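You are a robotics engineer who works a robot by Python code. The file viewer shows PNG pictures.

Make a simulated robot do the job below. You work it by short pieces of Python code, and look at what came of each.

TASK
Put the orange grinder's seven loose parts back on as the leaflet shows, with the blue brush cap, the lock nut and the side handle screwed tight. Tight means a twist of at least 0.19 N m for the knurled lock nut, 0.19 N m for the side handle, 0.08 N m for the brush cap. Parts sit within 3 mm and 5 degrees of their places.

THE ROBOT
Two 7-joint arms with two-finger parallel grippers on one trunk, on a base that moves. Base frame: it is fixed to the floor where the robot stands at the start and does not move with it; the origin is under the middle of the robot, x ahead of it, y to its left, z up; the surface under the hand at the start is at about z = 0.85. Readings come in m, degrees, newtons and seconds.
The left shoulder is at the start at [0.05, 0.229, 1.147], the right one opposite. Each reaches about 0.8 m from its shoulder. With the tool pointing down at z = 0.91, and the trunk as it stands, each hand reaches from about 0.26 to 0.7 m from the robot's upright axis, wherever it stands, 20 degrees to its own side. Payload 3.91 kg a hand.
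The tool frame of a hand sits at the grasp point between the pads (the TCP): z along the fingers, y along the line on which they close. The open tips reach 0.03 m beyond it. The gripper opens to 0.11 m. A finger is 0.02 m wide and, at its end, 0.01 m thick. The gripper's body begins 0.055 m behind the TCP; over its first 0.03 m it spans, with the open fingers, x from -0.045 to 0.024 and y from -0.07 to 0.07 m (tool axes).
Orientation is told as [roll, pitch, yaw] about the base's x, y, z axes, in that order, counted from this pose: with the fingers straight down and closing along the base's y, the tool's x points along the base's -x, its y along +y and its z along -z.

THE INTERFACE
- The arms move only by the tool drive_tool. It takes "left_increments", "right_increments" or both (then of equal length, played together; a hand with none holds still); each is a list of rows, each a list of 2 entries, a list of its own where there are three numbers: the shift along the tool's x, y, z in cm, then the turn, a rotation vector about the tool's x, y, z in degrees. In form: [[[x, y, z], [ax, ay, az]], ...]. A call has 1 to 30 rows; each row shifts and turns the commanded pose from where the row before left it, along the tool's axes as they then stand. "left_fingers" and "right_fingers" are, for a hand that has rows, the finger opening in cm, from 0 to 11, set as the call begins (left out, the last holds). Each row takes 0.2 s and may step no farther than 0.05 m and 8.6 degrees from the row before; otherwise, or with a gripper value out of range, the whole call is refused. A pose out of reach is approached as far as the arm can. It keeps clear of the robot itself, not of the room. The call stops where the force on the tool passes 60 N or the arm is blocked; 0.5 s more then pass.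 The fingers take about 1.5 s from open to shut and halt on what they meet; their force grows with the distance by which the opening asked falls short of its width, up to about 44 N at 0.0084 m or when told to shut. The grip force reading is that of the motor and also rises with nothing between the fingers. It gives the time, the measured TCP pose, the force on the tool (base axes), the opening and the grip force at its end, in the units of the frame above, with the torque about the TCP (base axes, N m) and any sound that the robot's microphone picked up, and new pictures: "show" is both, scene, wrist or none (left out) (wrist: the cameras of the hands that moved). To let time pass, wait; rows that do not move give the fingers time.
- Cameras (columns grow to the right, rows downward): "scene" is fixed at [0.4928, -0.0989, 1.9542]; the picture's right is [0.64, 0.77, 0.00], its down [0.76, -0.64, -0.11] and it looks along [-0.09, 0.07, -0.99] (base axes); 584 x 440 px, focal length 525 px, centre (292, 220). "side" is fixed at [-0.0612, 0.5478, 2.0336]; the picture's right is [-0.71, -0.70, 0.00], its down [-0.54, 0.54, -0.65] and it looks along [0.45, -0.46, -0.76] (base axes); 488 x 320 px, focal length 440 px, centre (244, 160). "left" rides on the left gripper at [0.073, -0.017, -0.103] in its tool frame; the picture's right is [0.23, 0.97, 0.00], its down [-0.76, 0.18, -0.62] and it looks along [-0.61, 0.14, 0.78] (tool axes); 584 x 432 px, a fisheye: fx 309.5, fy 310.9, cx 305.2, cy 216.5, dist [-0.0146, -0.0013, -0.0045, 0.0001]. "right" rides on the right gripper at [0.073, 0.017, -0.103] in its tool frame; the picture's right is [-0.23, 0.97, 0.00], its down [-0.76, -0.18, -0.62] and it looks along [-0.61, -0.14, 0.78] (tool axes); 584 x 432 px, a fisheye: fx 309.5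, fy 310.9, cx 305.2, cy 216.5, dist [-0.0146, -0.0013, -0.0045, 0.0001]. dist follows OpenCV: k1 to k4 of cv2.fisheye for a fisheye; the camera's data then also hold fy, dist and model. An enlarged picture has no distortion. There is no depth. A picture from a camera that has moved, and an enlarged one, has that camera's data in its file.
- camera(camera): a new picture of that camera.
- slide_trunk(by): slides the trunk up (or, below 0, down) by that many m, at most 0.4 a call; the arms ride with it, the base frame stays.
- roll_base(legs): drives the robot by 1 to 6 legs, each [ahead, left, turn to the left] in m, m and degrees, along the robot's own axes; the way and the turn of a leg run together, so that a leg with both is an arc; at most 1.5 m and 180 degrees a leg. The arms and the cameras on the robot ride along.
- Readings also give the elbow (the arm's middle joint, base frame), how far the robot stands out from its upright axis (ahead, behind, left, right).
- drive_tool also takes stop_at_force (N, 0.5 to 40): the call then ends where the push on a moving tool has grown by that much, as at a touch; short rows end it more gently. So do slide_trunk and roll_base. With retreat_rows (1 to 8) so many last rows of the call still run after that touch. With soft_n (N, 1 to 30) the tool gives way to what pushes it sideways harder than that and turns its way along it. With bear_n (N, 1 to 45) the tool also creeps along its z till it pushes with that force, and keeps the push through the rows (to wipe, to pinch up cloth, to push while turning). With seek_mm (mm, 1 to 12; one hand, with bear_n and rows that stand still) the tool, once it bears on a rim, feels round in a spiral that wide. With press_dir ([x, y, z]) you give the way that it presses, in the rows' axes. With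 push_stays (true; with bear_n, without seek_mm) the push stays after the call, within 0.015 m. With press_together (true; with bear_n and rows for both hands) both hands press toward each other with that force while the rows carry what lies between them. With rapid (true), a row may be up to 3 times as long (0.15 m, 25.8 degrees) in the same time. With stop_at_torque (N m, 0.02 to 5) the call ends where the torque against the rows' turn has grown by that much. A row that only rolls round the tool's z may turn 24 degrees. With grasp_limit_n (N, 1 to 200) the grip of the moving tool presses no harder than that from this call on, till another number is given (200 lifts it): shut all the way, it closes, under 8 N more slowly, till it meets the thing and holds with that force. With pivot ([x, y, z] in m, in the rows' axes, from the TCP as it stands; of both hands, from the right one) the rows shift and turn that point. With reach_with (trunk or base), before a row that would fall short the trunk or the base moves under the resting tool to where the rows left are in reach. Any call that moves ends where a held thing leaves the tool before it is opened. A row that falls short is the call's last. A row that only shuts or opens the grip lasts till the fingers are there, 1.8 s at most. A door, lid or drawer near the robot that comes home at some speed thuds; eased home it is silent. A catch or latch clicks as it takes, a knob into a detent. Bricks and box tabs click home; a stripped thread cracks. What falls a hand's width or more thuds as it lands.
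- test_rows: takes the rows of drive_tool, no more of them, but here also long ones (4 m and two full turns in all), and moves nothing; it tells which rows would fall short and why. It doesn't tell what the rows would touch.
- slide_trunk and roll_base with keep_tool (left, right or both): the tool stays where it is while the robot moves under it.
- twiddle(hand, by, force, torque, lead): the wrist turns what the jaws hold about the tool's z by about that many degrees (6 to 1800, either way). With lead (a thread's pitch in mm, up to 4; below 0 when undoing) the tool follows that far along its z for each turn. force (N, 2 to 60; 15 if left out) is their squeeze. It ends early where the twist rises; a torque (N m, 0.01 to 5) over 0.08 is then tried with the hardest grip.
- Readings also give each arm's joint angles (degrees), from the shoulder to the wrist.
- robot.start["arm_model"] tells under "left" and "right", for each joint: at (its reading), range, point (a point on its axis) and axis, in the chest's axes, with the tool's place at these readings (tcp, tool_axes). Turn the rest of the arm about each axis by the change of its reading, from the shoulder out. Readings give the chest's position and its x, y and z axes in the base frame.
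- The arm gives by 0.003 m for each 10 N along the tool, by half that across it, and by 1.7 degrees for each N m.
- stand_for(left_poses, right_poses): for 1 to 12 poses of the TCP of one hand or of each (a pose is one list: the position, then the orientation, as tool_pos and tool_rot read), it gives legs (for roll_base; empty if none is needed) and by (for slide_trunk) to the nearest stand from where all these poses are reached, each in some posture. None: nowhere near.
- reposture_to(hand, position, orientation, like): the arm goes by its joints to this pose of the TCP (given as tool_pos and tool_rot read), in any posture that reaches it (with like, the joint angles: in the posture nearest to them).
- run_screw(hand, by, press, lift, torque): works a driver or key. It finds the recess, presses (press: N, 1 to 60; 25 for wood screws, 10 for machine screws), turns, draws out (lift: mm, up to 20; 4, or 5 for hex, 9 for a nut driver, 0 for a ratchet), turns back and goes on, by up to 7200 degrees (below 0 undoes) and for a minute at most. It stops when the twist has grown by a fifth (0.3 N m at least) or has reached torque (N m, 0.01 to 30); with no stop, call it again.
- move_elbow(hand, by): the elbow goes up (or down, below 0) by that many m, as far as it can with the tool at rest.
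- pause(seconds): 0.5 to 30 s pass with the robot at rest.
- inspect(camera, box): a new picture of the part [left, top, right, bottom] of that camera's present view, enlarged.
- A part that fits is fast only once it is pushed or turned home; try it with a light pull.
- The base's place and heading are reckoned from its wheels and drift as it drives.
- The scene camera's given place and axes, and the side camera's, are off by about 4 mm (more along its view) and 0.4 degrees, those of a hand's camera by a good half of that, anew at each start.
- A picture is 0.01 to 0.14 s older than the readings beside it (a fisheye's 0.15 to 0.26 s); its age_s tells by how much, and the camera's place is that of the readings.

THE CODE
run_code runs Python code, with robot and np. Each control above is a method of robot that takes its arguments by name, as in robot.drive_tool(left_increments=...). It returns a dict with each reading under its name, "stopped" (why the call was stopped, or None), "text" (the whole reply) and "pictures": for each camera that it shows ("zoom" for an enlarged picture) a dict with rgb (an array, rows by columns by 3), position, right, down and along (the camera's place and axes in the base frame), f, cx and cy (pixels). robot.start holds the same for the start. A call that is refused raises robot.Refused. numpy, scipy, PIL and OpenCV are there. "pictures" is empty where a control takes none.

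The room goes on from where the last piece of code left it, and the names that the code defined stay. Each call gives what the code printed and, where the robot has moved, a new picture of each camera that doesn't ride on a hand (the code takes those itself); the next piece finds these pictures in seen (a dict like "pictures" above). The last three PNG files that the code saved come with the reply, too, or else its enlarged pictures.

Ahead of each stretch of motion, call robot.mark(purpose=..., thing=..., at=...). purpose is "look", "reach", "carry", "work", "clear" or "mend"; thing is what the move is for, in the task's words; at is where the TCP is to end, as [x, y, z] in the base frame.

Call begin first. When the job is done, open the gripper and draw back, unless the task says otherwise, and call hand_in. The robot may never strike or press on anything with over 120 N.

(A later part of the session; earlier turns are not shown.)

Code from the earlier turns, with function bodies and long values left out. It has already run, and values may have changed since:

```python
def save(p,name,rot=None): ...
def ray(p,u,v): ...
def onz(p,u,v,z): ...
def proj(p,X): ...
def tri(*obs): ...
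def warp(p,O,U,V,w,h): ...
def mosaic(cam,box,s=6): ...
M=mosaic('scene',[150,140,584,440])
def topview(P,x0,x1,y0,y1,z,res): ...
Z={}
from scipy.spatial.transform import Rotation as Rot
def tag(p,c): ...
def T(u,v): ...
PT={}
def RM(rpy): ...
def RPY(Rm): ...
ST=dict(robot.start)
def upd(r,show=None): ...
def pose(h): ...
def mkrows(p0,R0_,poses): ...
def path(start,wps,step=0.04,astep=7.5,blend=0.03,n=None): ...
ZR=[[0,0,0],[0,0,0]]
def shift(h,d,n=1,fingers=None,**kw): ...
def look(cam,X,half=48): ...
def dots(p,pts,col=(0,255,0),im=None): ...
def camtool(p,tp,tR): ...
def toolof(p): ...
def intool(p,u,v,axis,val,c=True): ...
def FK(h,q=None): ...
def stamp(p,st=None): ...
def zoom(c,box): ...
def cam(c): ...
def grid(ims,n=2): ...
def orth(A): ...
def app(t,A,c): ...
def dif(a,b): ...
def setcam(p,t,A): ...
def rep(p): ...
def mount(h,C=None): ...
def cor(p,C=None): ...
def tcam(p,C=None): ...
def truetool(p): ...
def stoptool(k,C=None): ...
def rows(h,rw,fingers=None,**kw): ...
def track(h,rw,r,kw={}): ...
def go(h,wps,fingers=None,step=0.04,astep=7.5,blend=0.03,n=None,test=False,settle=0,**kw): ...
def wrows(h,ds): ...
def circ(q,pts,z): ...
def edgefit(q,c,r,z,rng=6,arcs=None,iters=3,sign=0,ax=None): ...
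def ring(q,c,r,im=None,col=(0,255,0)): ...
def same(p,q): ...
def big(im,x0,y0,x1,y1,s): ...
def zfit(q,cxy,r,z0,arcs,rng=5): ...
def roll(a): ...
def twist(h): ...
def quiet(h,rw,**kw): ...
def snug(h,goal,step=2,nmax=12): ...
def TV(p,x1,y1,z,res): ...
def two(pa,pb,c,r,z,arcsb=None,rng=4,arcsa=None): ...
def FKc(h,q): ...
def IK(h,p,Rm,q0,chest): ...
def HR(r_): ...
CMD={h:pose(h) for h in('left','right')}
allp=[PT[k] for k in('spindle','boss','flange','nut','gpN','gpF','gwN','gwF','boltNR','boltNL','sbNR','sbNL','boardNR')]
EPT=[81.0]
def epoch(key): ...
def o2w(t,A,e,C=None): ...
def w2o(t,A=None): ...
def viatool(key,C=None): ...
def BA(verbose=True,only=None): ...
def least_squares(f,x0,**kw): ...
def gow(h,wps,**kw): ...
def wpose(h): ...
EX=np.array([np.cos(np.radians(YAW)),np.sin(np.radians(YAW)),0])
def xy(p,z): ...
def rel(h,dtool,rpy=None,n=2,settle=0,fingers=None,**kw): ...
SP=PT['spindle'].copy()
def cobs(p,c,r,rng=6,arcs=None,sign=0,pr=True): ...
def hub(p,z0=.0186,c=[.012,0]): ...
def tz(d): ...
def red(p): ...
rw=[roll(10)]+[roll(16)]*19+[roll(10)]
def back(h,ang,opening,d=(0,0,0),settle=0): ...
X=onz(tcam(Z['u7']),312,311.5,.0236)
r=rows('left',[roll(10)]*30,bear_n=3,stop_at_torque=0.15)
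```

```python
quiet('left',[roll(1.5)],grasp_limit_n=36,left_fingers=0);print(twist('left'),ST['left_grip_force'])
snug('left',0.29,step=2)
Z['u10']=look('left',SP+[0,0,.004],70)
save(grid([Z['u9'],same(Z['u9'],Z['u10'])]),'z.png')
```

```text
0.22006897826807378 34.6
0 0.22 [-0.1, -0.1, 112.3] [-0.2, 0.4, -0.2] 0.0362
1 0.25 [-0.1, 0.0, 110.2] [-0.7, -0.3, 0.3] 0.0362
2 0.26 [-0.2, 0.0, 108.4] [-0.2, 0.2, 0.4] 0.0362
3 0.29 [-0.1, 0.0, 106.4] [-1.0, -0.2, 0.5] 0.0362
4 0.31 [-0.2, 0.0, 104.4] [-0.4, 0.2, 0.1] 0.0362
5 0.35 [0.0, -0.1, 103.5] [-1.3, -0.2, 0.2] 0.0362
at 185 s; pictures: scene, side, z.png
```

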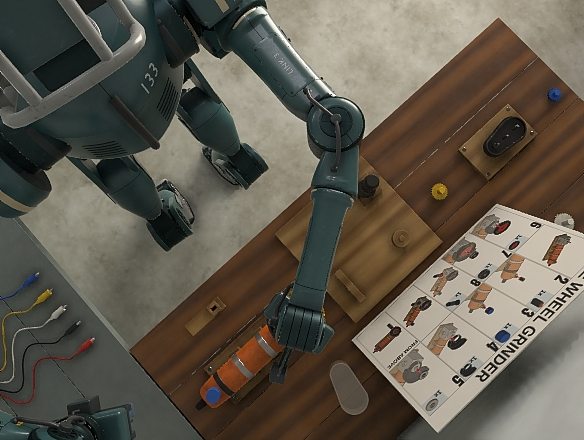

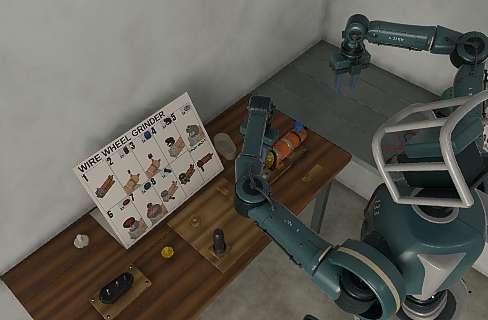

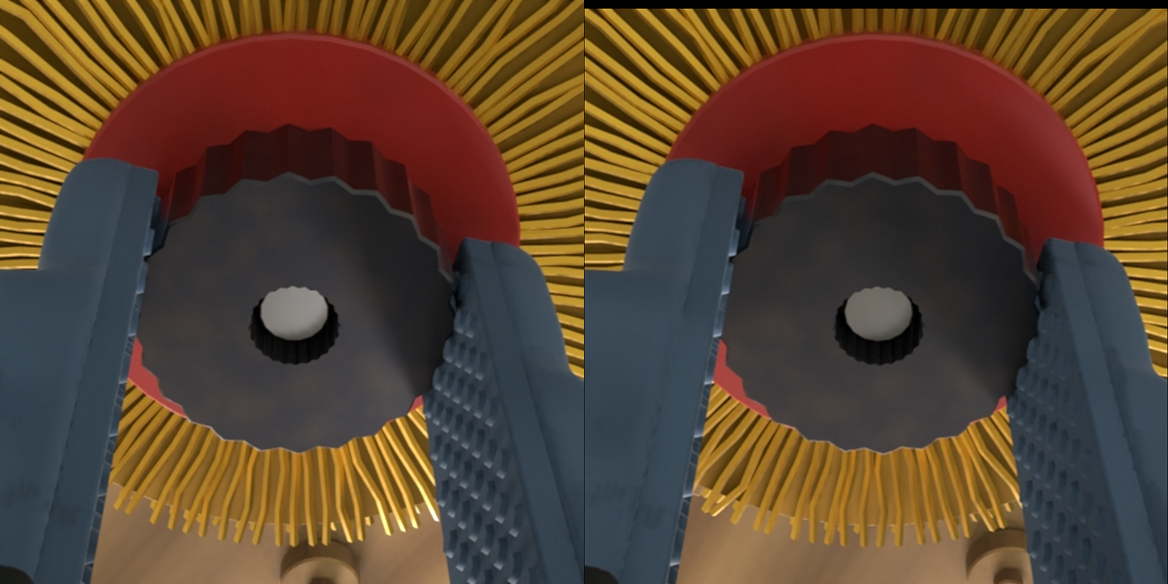

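```python
robot.mark(purpose='clear',thing='lock nut',at=[0.5514,-0.1318,1.06])
rows('left',[ZR],fingers=5.0)
HD=PT['handle'].copy()
Z['a0s']=look('side',HD-[0,0,.045],24);Z['a0c']=look('scene',HD-[0,0,.045],30)
ims=[]
for p in(Z['a0s'],Z['a0c'],Z['R3'],Z['L2']):
    q=cor(p);im=None
    for r_,z_ in[(.0105,HD[2]),(.014,HD[2]-.014),(.020,.866)]: im=ring(q,xy(HD,z_),r_,im)
    ims.append(im)
ims[0]=big(ims[0],100,0,392,292,2)
save(grid(ims),'z.png')
def simpath(h,wps,chests,q):
    st=(FKc(h,q)[0]+chests[0],FKc(h,q)[1]);worst=0
    for (p,Rm),ch in zip(wps,chests[1:]):
        for pp,RR in path(st,[(p,Rm)],step=.05,astep=10):
            q,e,el=IK(h,pp,RR,q,ch);worst=max(worst,e)
        st=(np.array(p),Rm);print('   ',np.round(p,2),q.round(0),round(worst,1),el.round(2))
    return q
c0=np.array([0,-.129,1.147])
qh=simpath('left',[(xy(HD,1.05),RM([0,0,150])),(xy(HD,.955),RM([0,0,180]))],[c0]*3,np.array(ST['left_joint angles']))
for bx,by,hz in[(-.15,-.129,1.147),(-.2,-.129,1.147),(-.2,-.129,1.03),(-.15,-.129,1.0)]:
    c1=np.array([bx,by,hz]);print(c1)
    simpath('left',[([.36,-.141,.896],HR(180)),([.416,-.138,.896],HR(180))],[c1]*3,qh)
```

```text
left t 185.8 pos [0.5513, -0.1318, 0.9937] rot [-0.1, 0.0, 103.0] F [0.8, 0.0, 0.9] T [-0.02, 0.03, 0.0] w 0.0505 g 0.0 q [94.6, 3.6, -90.3, 57.9, -86.2, 92.4, -22.6]
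  > left_mean force: [0.08, 0.09, 0.13]
  > right_mean force: [0.12, 0.04, -0.01]
  > left joints allow a turn about the tool's z of: [140.0, -190.0]
    [0.44 0.14 1.05] [ 118.   56. -108.  104.  -74.   91.   16.] 0.0 [0.22 0.35 1.23]
    [0.44 0.14 0.96] [ 101.   58. -104.  107.  -86.   84.   48.] 0.0 [0.23 0.35 1.18]
[-0.15  -0.129  1.147]
    [ 0.36 -0.14  0.9 ] [  93.  -14. -146.   94. -164.  100.  149.] 0.0 [0.2  0.01 1.15]
    [ 0.42 -0.14  0.9 ] [  93.  -13. -147.   84. -164.   90.  147.] 4.0 [0.2  0.02 1.15]
[-0.2   -0.129  1.147]
    [ 0.36 -0.14  0.9 ] [  93.  -14. -147.   85. -164.   91.  147.] 2.8 [0.15 0.02 1.15]
    [ 0.42 -0.14  0.9 ] [  91.  -13. -147.   73. -164.   80.  144.] 7.4 [0.15 0.02 1.14]
[-0.2   -0.129  1.03 ]
    [ 0.36 -0.14  0.9 ] [ 109.   -6. -136.   99. -161.   90.  138.] 0.0 [0.14 0.05 1.12]
    [ 0.42 -0.14  0.9 ] [ 106.   -5. -137.   87. -164.   81.  136.] 0.0 [0.15 0.06 1.1 ]
[-0.15  -0.129  1.   ]
    [ 0.36 -0.14  0.9 ] [ 116.   -6. -133.  110. -155.   97.  140.] 0.0 [0.18 0.05 1.12]
    [ 0.42 -0.14  0.9 ] [ 113.   -4. -135.  100. -159.   88.  136.] 0.0 [0.19 0.06 1.11]
at 186 s; pictures: scene, side, z.png
```

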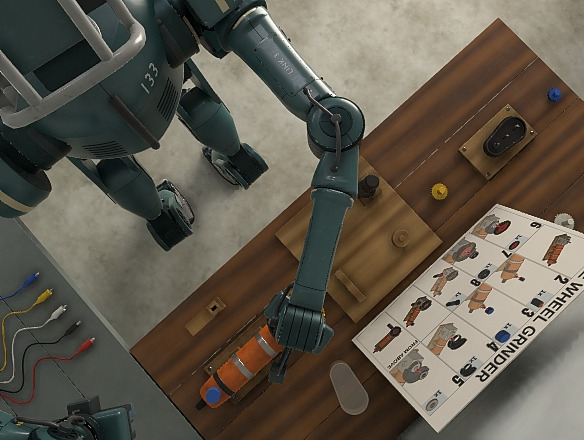

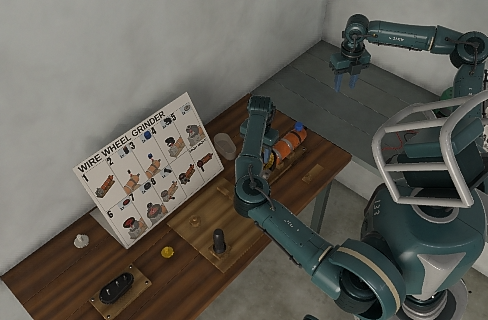

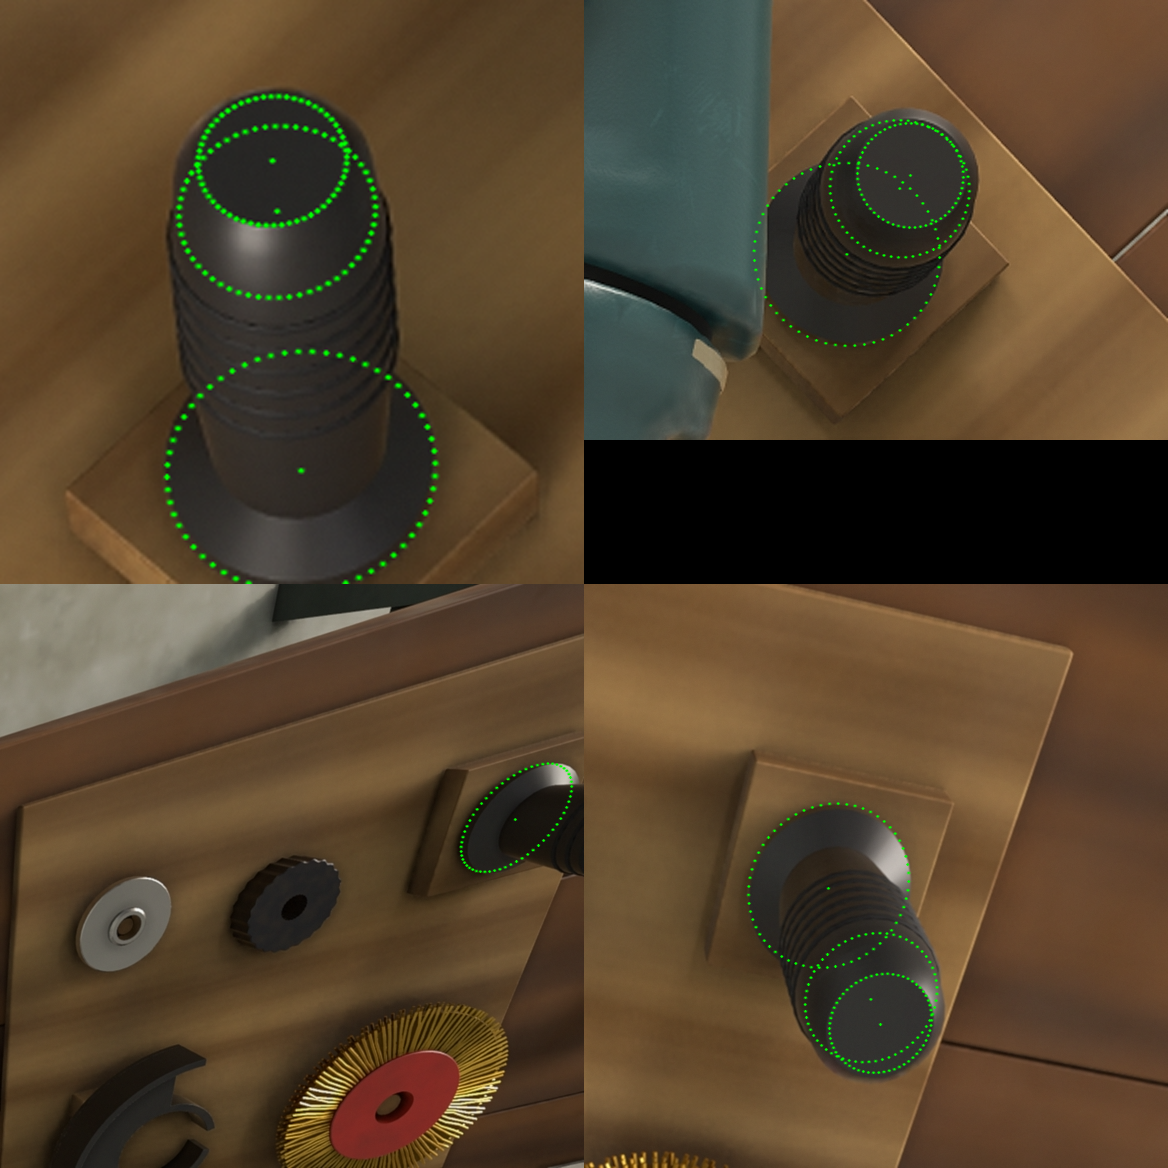

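```python
qM=cor(M)
for u,v in[(600,718),(790,711),(1000,702)]: print('edge',onz(qM,*T(u,v)[1:],.846).round(4))
for bx in(-.15,-.19):
  c1=np.array([bx,-.129,1.147])
  for rl in(180,90,-90):
    for q0 in([60,10,-70,90,-40,-60,100],[80,15,-110,90,-20,-70,100]):
        q,e,el=IK('left',np.array([.41,-.138,.896]),HR(rl),np.array(q0,float),c1);print(bx,rl,q.round(0),round(e,1),el.round(2))
c1=np.array([-.17,-.129,1.147])
qa=IK('left',xy(HD,1.03),RM([0,0,150]),qh,c0)[0]
qb=IK('left',np.array([.35,-.141,.95]),HR(180),np.array([70,10,-90,90,-30,-60,150.]),c1)[0];print(qa.round(0),qb.round(0))
for s_ in np.linspace(0,1,11):
    p,Rm,el=FKc('left',qa+(qb-qa)*s_);print((p+c1).round(2),(p+c1+Rm[:,2]*.1).round(2),(el+c1).round(2))
```

```text
edge [ 0.3673 -0.0575  0.846 ]
edge [ 0.3703 -0.135   0.846 ]
edge [ 0.3741 -0.2207  0.846 ]
-0.15 180 [  2. -23. -12.  92. -15.  -7. 172.] 43.6 [-0.07 -0.02  0.86]
-0.15 180 [  79.    2. -125.   85.   -9.  -92.  -54.] 0.0 [0.2  0.1  1.08]
-0.15 90 [ 57.  11. -96.  85. -34. -83.  14.] 0.0 [0.16 0.14 0.98]
-0.15 90 [  71.    7. -114.   85.  -19.  -90.   27.] 0.0 [0.19 0.12 1.04]
-0.15 -90 [ 19.  -3. -46.  85. -69. -50. 166.] 0.0 [0.01 0.07 0.86]
-0.15 -90 [ 24.   2. -54.  85. -64. -57. 170.] 0.0 [0.04 0.09 0.87]
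-0.19 180 [ 10. -23.  -9.  83. -14.  -5. 172.] 43.8 [-0.07 -0.02  0.87]
-0.19 180 [  78.    1. -124.   77.   -9.  -84.  -54.] 0.0 [0.16 0.09 1.07]
-0.19 90 [ 60.   8. -97.  77. -32. -77.  17.] 0.0 [0.13 0.12 0.99]
-0.19 90 [  72.    5. -114.   77.  -18.  -83.   29.] 0.0 [0.15 0.11 1.04]
-0.19 -90 [ 25.  -5. -43.  77. -69. -47. 169.] 0.0 [0.   0.06 0.87]
-0.19 -90 [ 29.  -1. -51.  77. -64. -52. 172.] 0.0 [0.02 0.08 0.88]
[ 111.   57. -103.  105.  -78.   91.   17.] [ -4. -23. -19. 107. -19. -17. 172.]
[0.27 0.14 1.03] [0.27 0.14 0.93] [0.06 0.35 1.21]
[0.27 0.03 1.  ] [0.26 0.01 0.91] [0.1  0.32 1.18]
[ 0.24 -0.07  0.99] [ 0.22 -0.12  0.91] [0.13 0.29 1.14]
[ 0.2  -0.16  1.01] [ 0.17 -0.24  0.95] [0.14 0.25 1.09]
[ 0.17 -0.23  1.05] [ 0.13 -0.32  1.03] [0.14 0.21 1.03]
[ 0.16 -0.27  1.11] [ 0.13 -0.36  1.12] [0.13 0.17 0.98]
[ 0.19 -0.27  1.16] [ 0.18 -0.36  1.2 ] [0.1  0.13 0.93]
[ 0.24 -0.25  1.17] [ 0.26 -0.32  1.24] [0.05 0.09 0.89]
[ 0.3  -0.21  1.14] [ 0.36 -0.26  1.21] [-0.    0.05  0.86]
[ 0.34 -0.17  1.06] [ 0.43 -0.2   1.1 ] [-0.06  0.01  0.85]
[ 0.35 -0.13  0.95] [ 0.45 -0.15  0.95] [-0.12 -0.03  0.86]
at 186 s; pictures: none, as the robot has not moved
```

```python
def trial(bx,dz,yw=180,rl=180,by=0):
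    o=np.array([-bx,-by,-dz])
    ps=[(xy(SP,1.05),RM([0,0,103])),(xy(HD,1.05),RM([0,0,yw])),(xy(HD,.956),RM([0,0,yw])),(xy(HD,1.02),RM([0,0,yw]))]
    ps+=[(np.array([.37,-.14,.896])+o,HR(rl)),(np.array([.417,-.138,.896])+o,HR(rl))]
    rw=mkrows(*pose('left'),ps)+[roll(75)]*4
    print(bx,dz,yw,rl,robot.test_rows(left_increments=rw)['text'])
for bx,dz in[(-.17,0),(-.17,-.1),(-.17,-.15),(-.2,-.15),(-.17,-.2)]: trial(bx,dz)
```

```text
-0.17 0 180 180 left hand would fall short: row 6, 7, 8, 9, 10 (row 6: joint 3, 5 at its end (1 is at the shoulder); short by 0.036 m and 1.0 degrees; another posture of the arm reaches the last pose; with reach_with the robot looks for a place from which the rows are in reach)
-0.17 -0.1 180 180 every row is in reach
-0.17 -0.15 180 180 every row is in reach
-0.2 -0.15 180 180 every row is in reach
-0.17 -0.2 180 180 every row is in reach
at 186 s; pictures: scene, side
```

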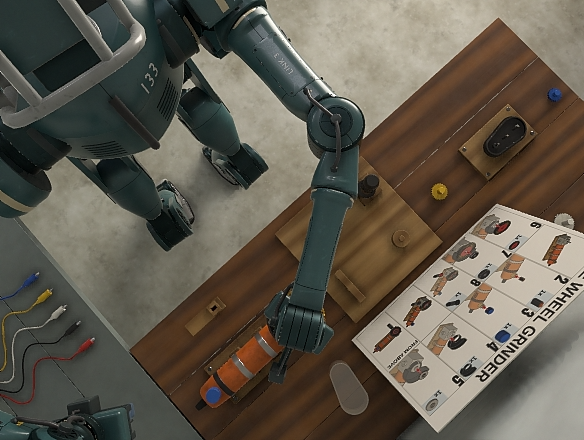

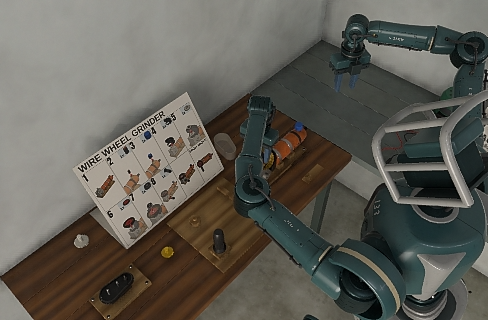

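```python
CMD['left']=(pose('left')[0],CMD['left'][1]);YH=[0,0,185]
robot.mark(purpose='reach',thing='side handle',at=list(map(float,w2o(xy(HD,.9565)))))
p0=wpose('left')[0]
wp=[(xy(p0,1.05),[0,0,108]),(xy(HD+[0.0005,.0015,0],1.045),YH),(xy(HD+[0.0005,.0015,0],.958),YH)]
gow('left',wp,test=True)
gow('left',wp,settle=3,blend=.035)
Z['a1']=look('left',HD-[0,0,.03],85);Z['a1s']=look('side',HD-[0,0,.03],24);Z['a1r']=look('right',HD-[0,0,.03],25);Z['u11s']=look('side',xy(SP,.94),30)
save(grid([dots(Z['a1'],[HD]),Z['a1r'],Z['a1s'],Z['u11s']]),'z.png')
```

```text
15 every row is in reach
left t 189.5 pos [0.4467, 0.1484, 0.9579] rot [0.3, 0.1, -175.3] F [-0.4, 0.7, -0.5] T [-0.02, -0.01, 0.0] w 0.0505 g 0.1 q [95.3, 58.5, -95.8, 105.9, -87.7, 87.8, 51.9]
  > left_mean force: [-0.17, 0.01, -0.39]
  > right_mean force: [0.43, 0.19, -0.05]
  > left joints allow a turn about the tool's z of: [220.0, -120.0]
at 190 s; pictures: scene, side, z.png
```

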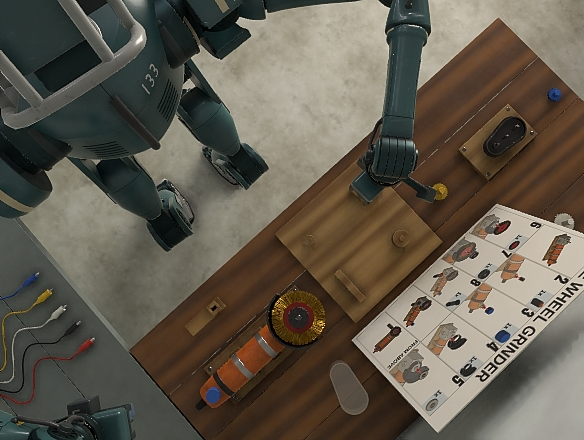

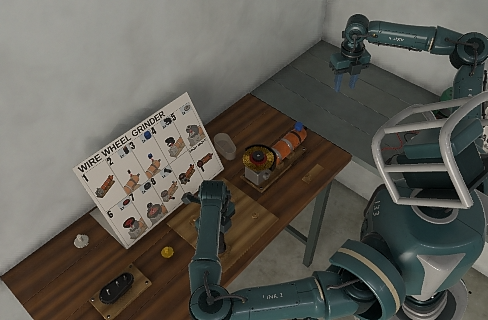

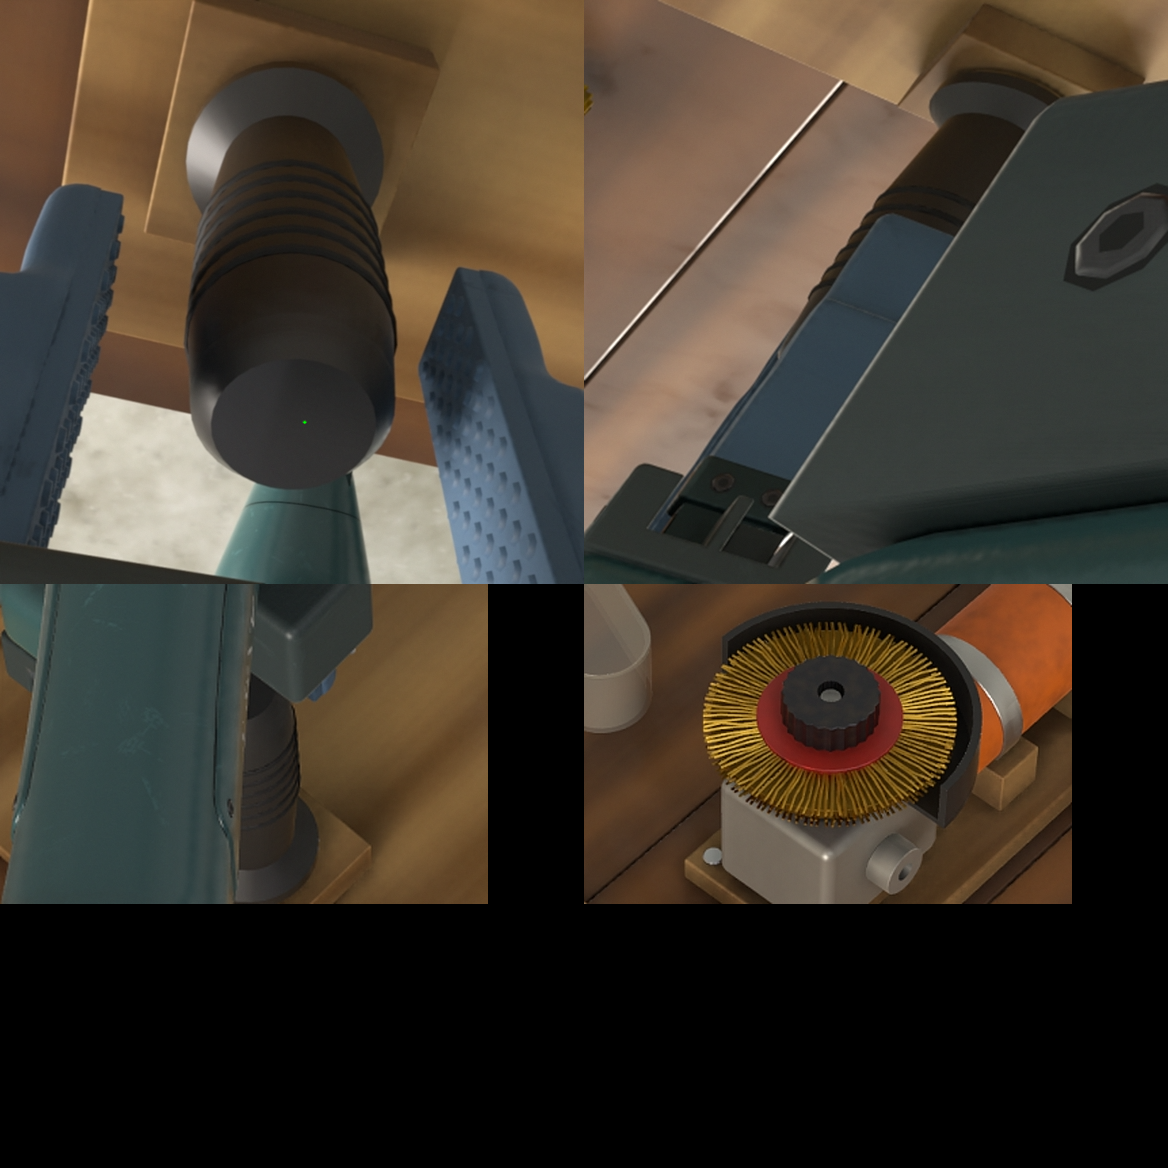

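```python
qs=cor(Z['a0c']);et=edgefit(qs,HD,.0105,HD[2],rng=3);ef=edgefit(qs,HD,.020,.866,rng=3,arcs=[(-100,30)]);print(et[:3],ef[:3])
print(edgefit(cor(Z['L2']),HD,.0105,HD[2],rng=3)[:3],edgefit(cor(Z['L2']),HD,.02,.866,rng=3,arcs=[(100,290)])[:3])
q=tcam(Z['a1'])
c1=circ(q,[(211,424),(294,359),(376,424),(293,490)],.0026);e1=edgefit(q,c1[0],c1[1],.0026,rng=3);print(e1[:3])
c2=circ(q,[(186,160),(285,67),(384,158),(215,95),(355,93)],.092);e2=edgefit(q,c2[0],c2[1],.092,rng=3,arcs=[(-115,95)]);print(e2[:3])
save(ring(q,e2[0],e2[1],ring(q,e1[0],e1[1])),'z.png')
```

```text
(array([0.44419551, 0.14386199, 0.95520887]), np.float64(0.011032079801044311), 0.04215080112389587) (array([0.44345423, 0.14466561, 0.866     ]), np.float64(0.02085005286720491), 0.08023010377571083)
(array([0.44504248, 0.1435843 , 0.95520887]), np.float64(0.011145833531655706), 0.08191028804577574) (array([0.44508888, 0.14354727, 0.866     ]), np.float64(0.020475409438653915), 0.1218500401258555)
(array([-0.00404965,  0.00249226,  0.0026    ]), np.float64(0.01112811588277115), 0.033383543248754685)
(array([-0.00509676,  0.00233928,  0.092     ]), np.float64(0.020467411515444144), 0.048320764589269635)
at 190 s; pictures: z.png
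```

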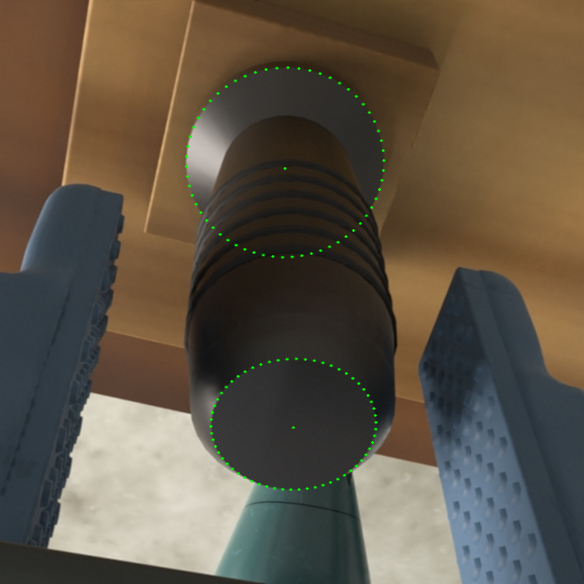

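```python
rows('left',[[[-.25,.14,.03],[0,0,0]],[[-.16,.09,.02],[0,0,0]]],fingers=4.2)
rows('left',[ZR],fingers=0,grasp_limit_n=40)
Z['a2']=look('left',HD-[0,0,.03],85)
def hfit(p,c1=[0,0],c2=[0,0],z1=.002):
    q=tcam(p);e1=edgefit(q,c1,.0111,z1,rng=9,iters=4);e2=edgefit(q,c2,.0204,z1+.0885,rng=5,arcs=[(-105,-40),(30,80)],iters=4)
    X1=q['position']+(e1[0]-q['position'])*.01109/e1[1]
    print(e1[:3],X1.round(4),e2[:3]);return ring(q,e2[0],e2[1],ring(q,e1[0],e1[1])),X1,e2[0]
save(hfit(Z['a2'])[0],'z.png')
```

```text
left t 190.2 pos [0.4438, 0.1448, 0.9578] rot [0.3, 0.2, -175.3] F [0.7, 0.0, -0.3] T [0.03, 0.01, 0.02] w 0.042 g 0.0 q [95.3, 58.7, -95.7, 106.9, -87.7, 87.8, 52.8]
  > left joints allow a turn about the tool's z of: [220.0, -120.0]
left t 191.0 pos [0.4438, 0.1446, 0.9577] rot [0.2, 0.0, -175.3] F [-0.7, 0.2, 0.2] T [0.01, 0.01, -0.01] w 0.0289 g 43.9 q [95.3, 58.5, -95.7, 106.8, -87.6, 88.0, 52.8]
  > left_mean force: [0.13, -0.19, -0.09]
  > right_mean force: [0.16, -0.15, -0.15]
  > left joints allow a turn about the tool's z of: [220.0, -120.0]
(array([-0.00036895,  0.0006748 ,  0.002     ]), np.float64(0.011088005601614158), 0.036586213564832396) [-0.0004  0.0007  0.002 ] (array([-6.51449970e-04, -9.34241299e-05,  9.05000000e-02]), np.float64(0.020333460784560407), 0.029854891671728806)
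at 191 s; pictures: scene, side, z.png
```

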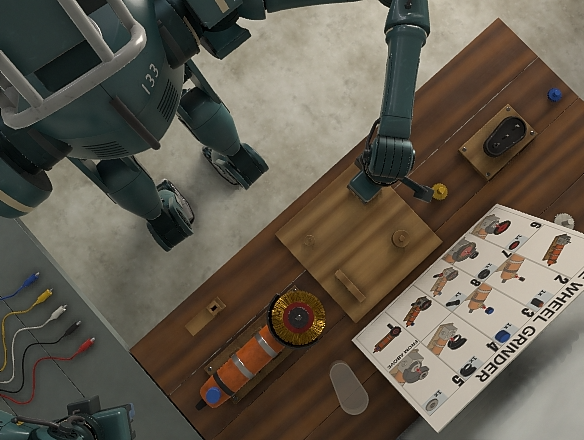

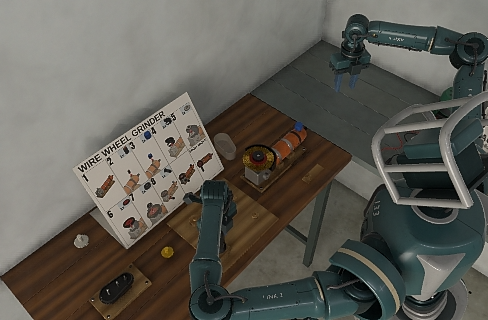

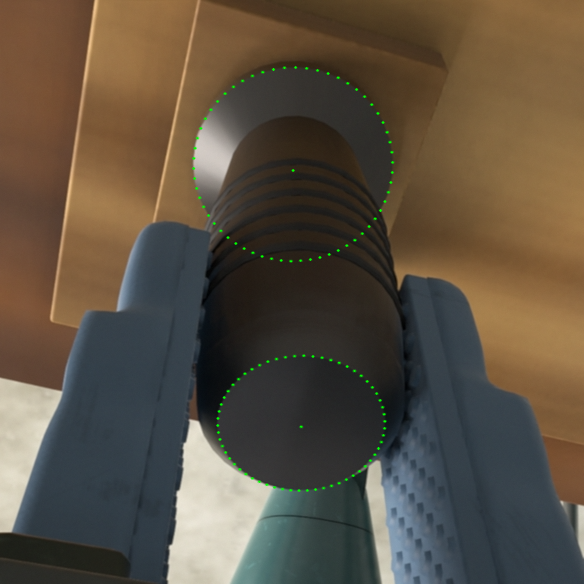

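```python
BO=PT['boss'].copy()
robot.mark(purpose='carry',thing='side handle',at=[0.408,-0.138,0.896])
CMD['left']=(pose('left')[0],CMD['left'][1]);p0,Rh=CMD['left']
wp=[(xy(p0,1.02),Rh),([.475,.03,1.075],RM([0,-40,0])@Rot.from_euler('z',171,degrees=True).as_matrix()),([.535,-.139,1.047],HR(165))]
go('left',wp,test=True)
go('left',wp,blend=.03)
if not ST['stopped']:
    r=upd(robot.roll_base(legs=[[-.17,0,0]]),'both');print(ST['robot x, y, heading']);EPT.append(ST['time_s']-.01)
CMD={h:pose(h) for h in('left','right')}
save(grid([cam('left'),cam('right')]),'w.png')
```

```text
15 every row is in reach
left t 194.5 pos [0.534, -0.1405, 1.0464] rot [88.7, 75.1, -89.1] F [0.9, -0.9, 0.1] T [0.01, 0.02, 0.01] w 0.0289 g 43.9 q [109.0, 0.5, -126.9, 106.8, -163.5, 96.0, 144.6]
  > left joints allow a turn about the tool's z of: [90.0, -20.0]
left t 196.2 pos [0.3687, -0.1394, 1.047] rot [89.0, 75.1, -88.6] F [-0.3, -0.5, -1.4] T [-0.04, 0.04, 0.03] w 0.0289 g 44.5 q [108.9, 0.6, -126.9, 106.7, -163.6, 96.0, 144.6]
right t 196.2 pos [0.308, -0.438, 1.1385] rot [0.3, 0.0, 152.0] F [0.8, -0.3, -0.7] T [-0.01, 0.01, -0.01] w 0.0401 g 0.0 q [-35.3, 136.6, 41.7, 87.7, -53.7, 88.3, 55.2]
[-0.1622, -0.1275, 0.0]
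at 196 s; pictures: scene, side, w.png
```

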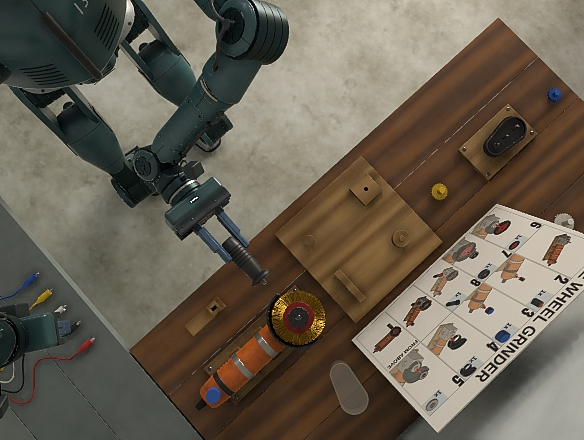

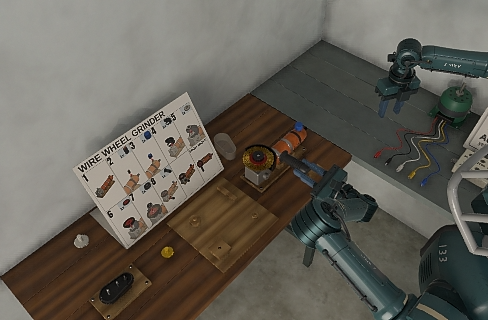

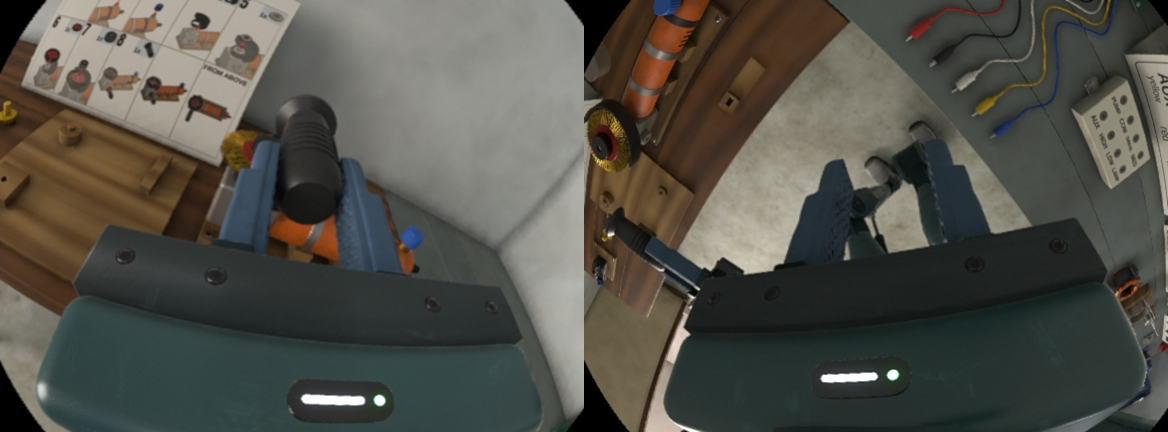

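```python
p,Rm=pose('left');tip=p+Rm[:,2]*.106
Z['a3c']=look('scene',p+Rm[:,2]*.06,45);Z['a3s']=look('side',p+Rm[:,2]*.06,30);Z['a3']=look('left',p+Rm[:,2]*.032,85)
im,X1,X2=hfit(Z['a3'])
pts=[p+Rm[:,2]*d for d in(.002,.093,.106)]
save(grid([dots(Z['a3c'],pts),dots(Z['a3s'],pts),im],3),'z.png')
for d in(.035,.05): print(robot.test_rows(left_increments=[tz(d*100)]+[roll(52)]*6)['text'])
```

```text
(array([-0.00032272,  0.00064663,  0.002     ]), np.float64(0.011055223122028557), 0.04180142714586138) [-0.0006  0.0007  0.0023] (array([-0.00065576, -0.00010651,  0.0905    ]), np.float64(0.020288549560408244), 0.04741617424100855)
every row is in reach
every row is in reach
at 196 s; pictures: scene, side, z.png
```

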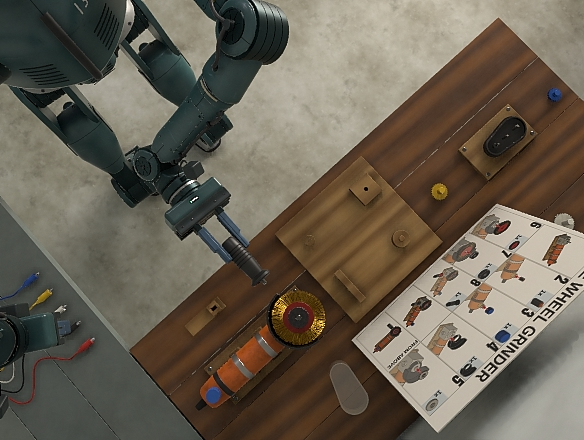

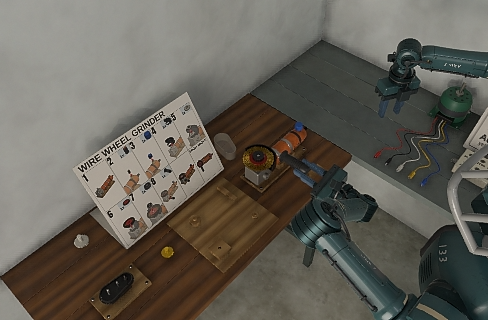

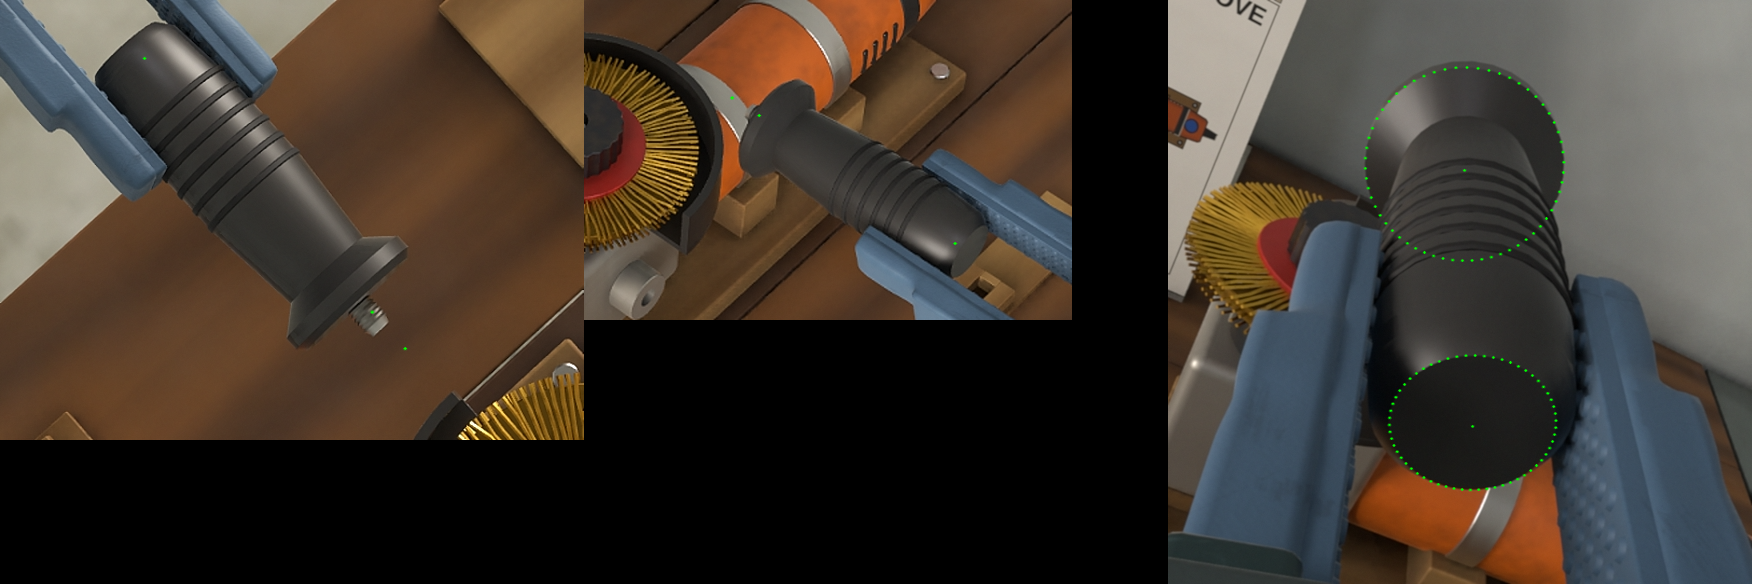

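```python
r=upd(robot.slide_trunk(by=-0.151),'both');print(ST['chest position'],ST['chest axes'])
CMD={h:pose(h) for h in('left','right')}
rows('left',[tz(.8),tz(1.0),tz(.4),ZR,ZR,ZR])
p,Rm=pose('left');print(Rm[:,2])
Z['a4c']=look('scene',BO-EX*.055,42);Z['a4s']=look('side',BO-EX*.055,30);Z['a4']=look('left',BO-EX*.03,85);Z['a4r']=look('right',BO-EX*.03,40)
save(grid([dots(Z['a4c'],[BO]),dots(Z['a4s'],[BO]),dots(Z['a4'],[BO]),dots(Z['a4r'],[BO])],2),'z.png');save(cam('right'),'w.png')
```

```text
left t 198.7 pos [0.3685, -0.1388, 0.8964] rot [88.8, 75.2, -88.8] F [-0.5, -0.8, -0.1] T [0.01, -0.01, -0.01] w 0.0289 g 44.1 q [109.1, 0.6, -126.9, 106.8, -163.5, 95.9, 144.6]
right t 198.7 pos [0.309, -0.4376, 0.9902] rot [0.3, 0.0, 152.1] F [0.0, 0.0, -0.1] T [-0.01, 0.0, 0.0] w 0.0401 g 0.1 q [-35.3, 136.7, 41.8, 87.6, -53.6, 88.4, 55.1]
[-0.164, -0.128, 0.9947] [[1.0, 0.0025, -0.0001], [-0.0025, 1.0, 0.0], [0.0001, 0.0, 1.0]]
left t 200.1 pos [0.3914, -0.1373, 0.8953] rot [88.8, 75.2, -88.8] F [-0.1, -0.6, -1.1] T [0.02, 0.06, 0.03] w 0.0289 g 44.0 q [108.4, 1.1, -127.4, 102.8, -164.5, 92.0, 143.7]
  > left_mean force: [0.21, 0.41, -0.42]
  > right_mean force: [0.27, -0.1, 0.15]
  > left joints allow a turn about the tool's z of: [340.0, -20.0]
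[ 0.99913738  0.04118101 -0.00534965]
at 200 s; pictures: scene, side, z.png, w.png
```

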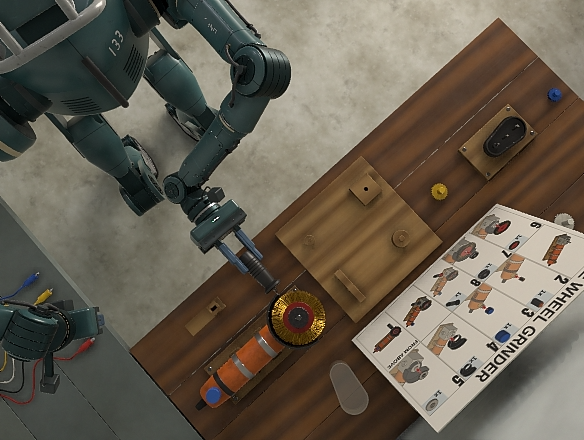

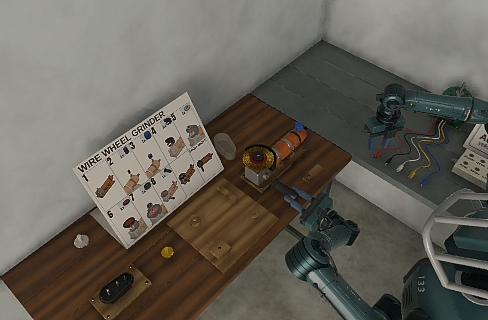

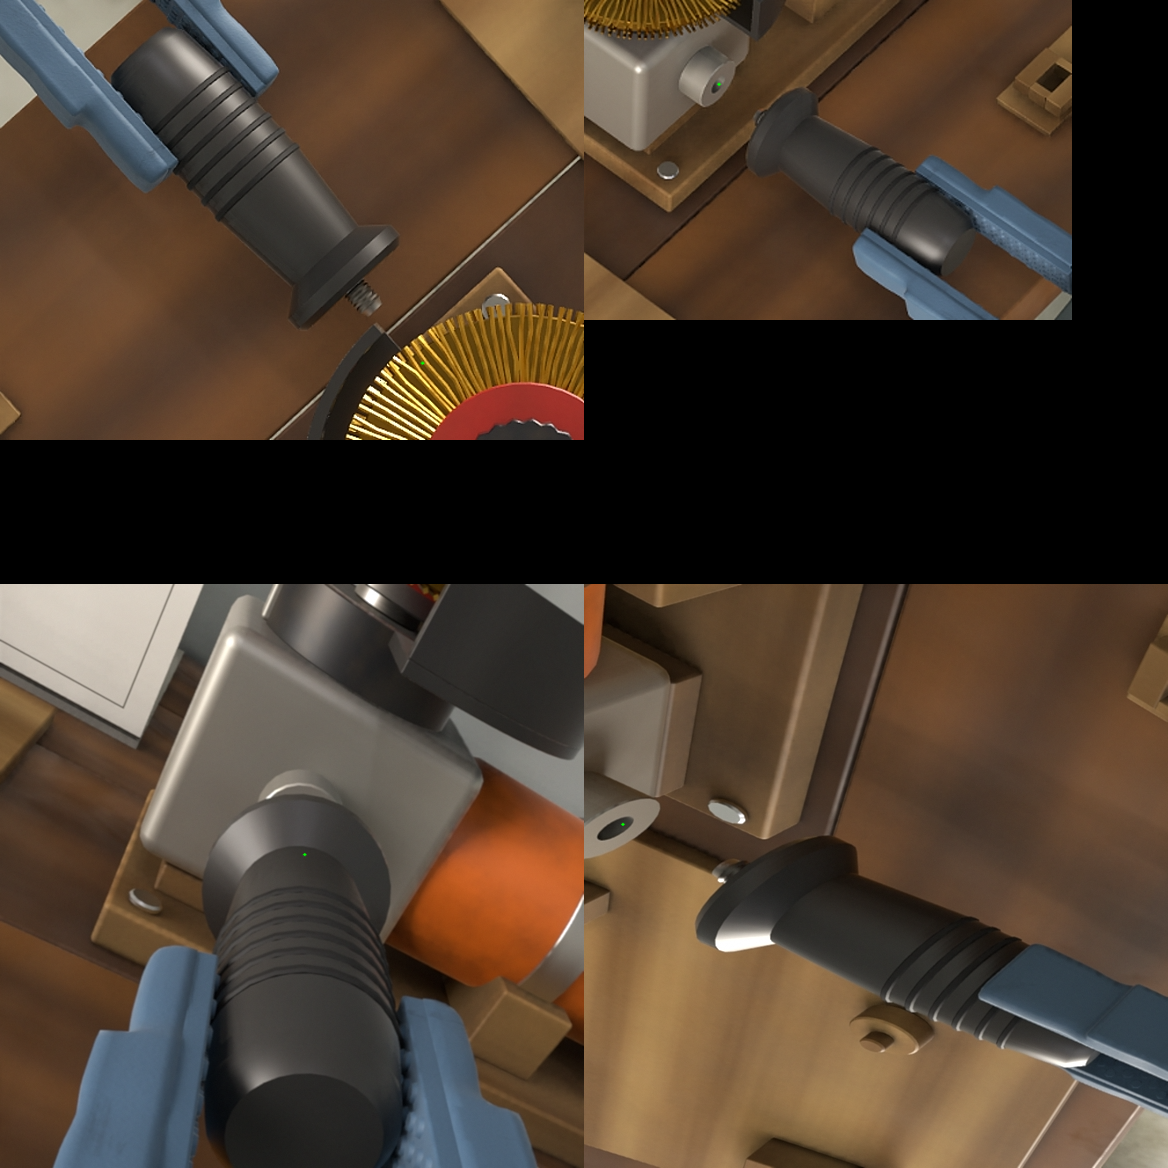

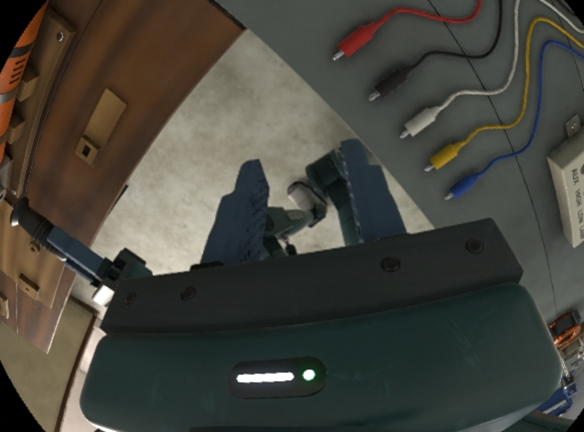

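```python
Z['a5c']=look('scene',BO-EX*.025,18);Z['a5s']=look('side',BO-EX*.018,14);Z['a5r']=zoom('right',[0,160,44,215]);Z['a5r2']=zoom('right',[35,15,135,115])
save(grid([Z['a5c'],Z['a5s'],Z['a5r'],dots(Z['a5r2'],allp)],2),'z.png')
save(topview(cor(Z['a4c']),0.375,0.515,-0.175,-0.10,0.8957,0.00015),'t.png')
```

```text
at 200 s; pictures: z.png, t.png
```

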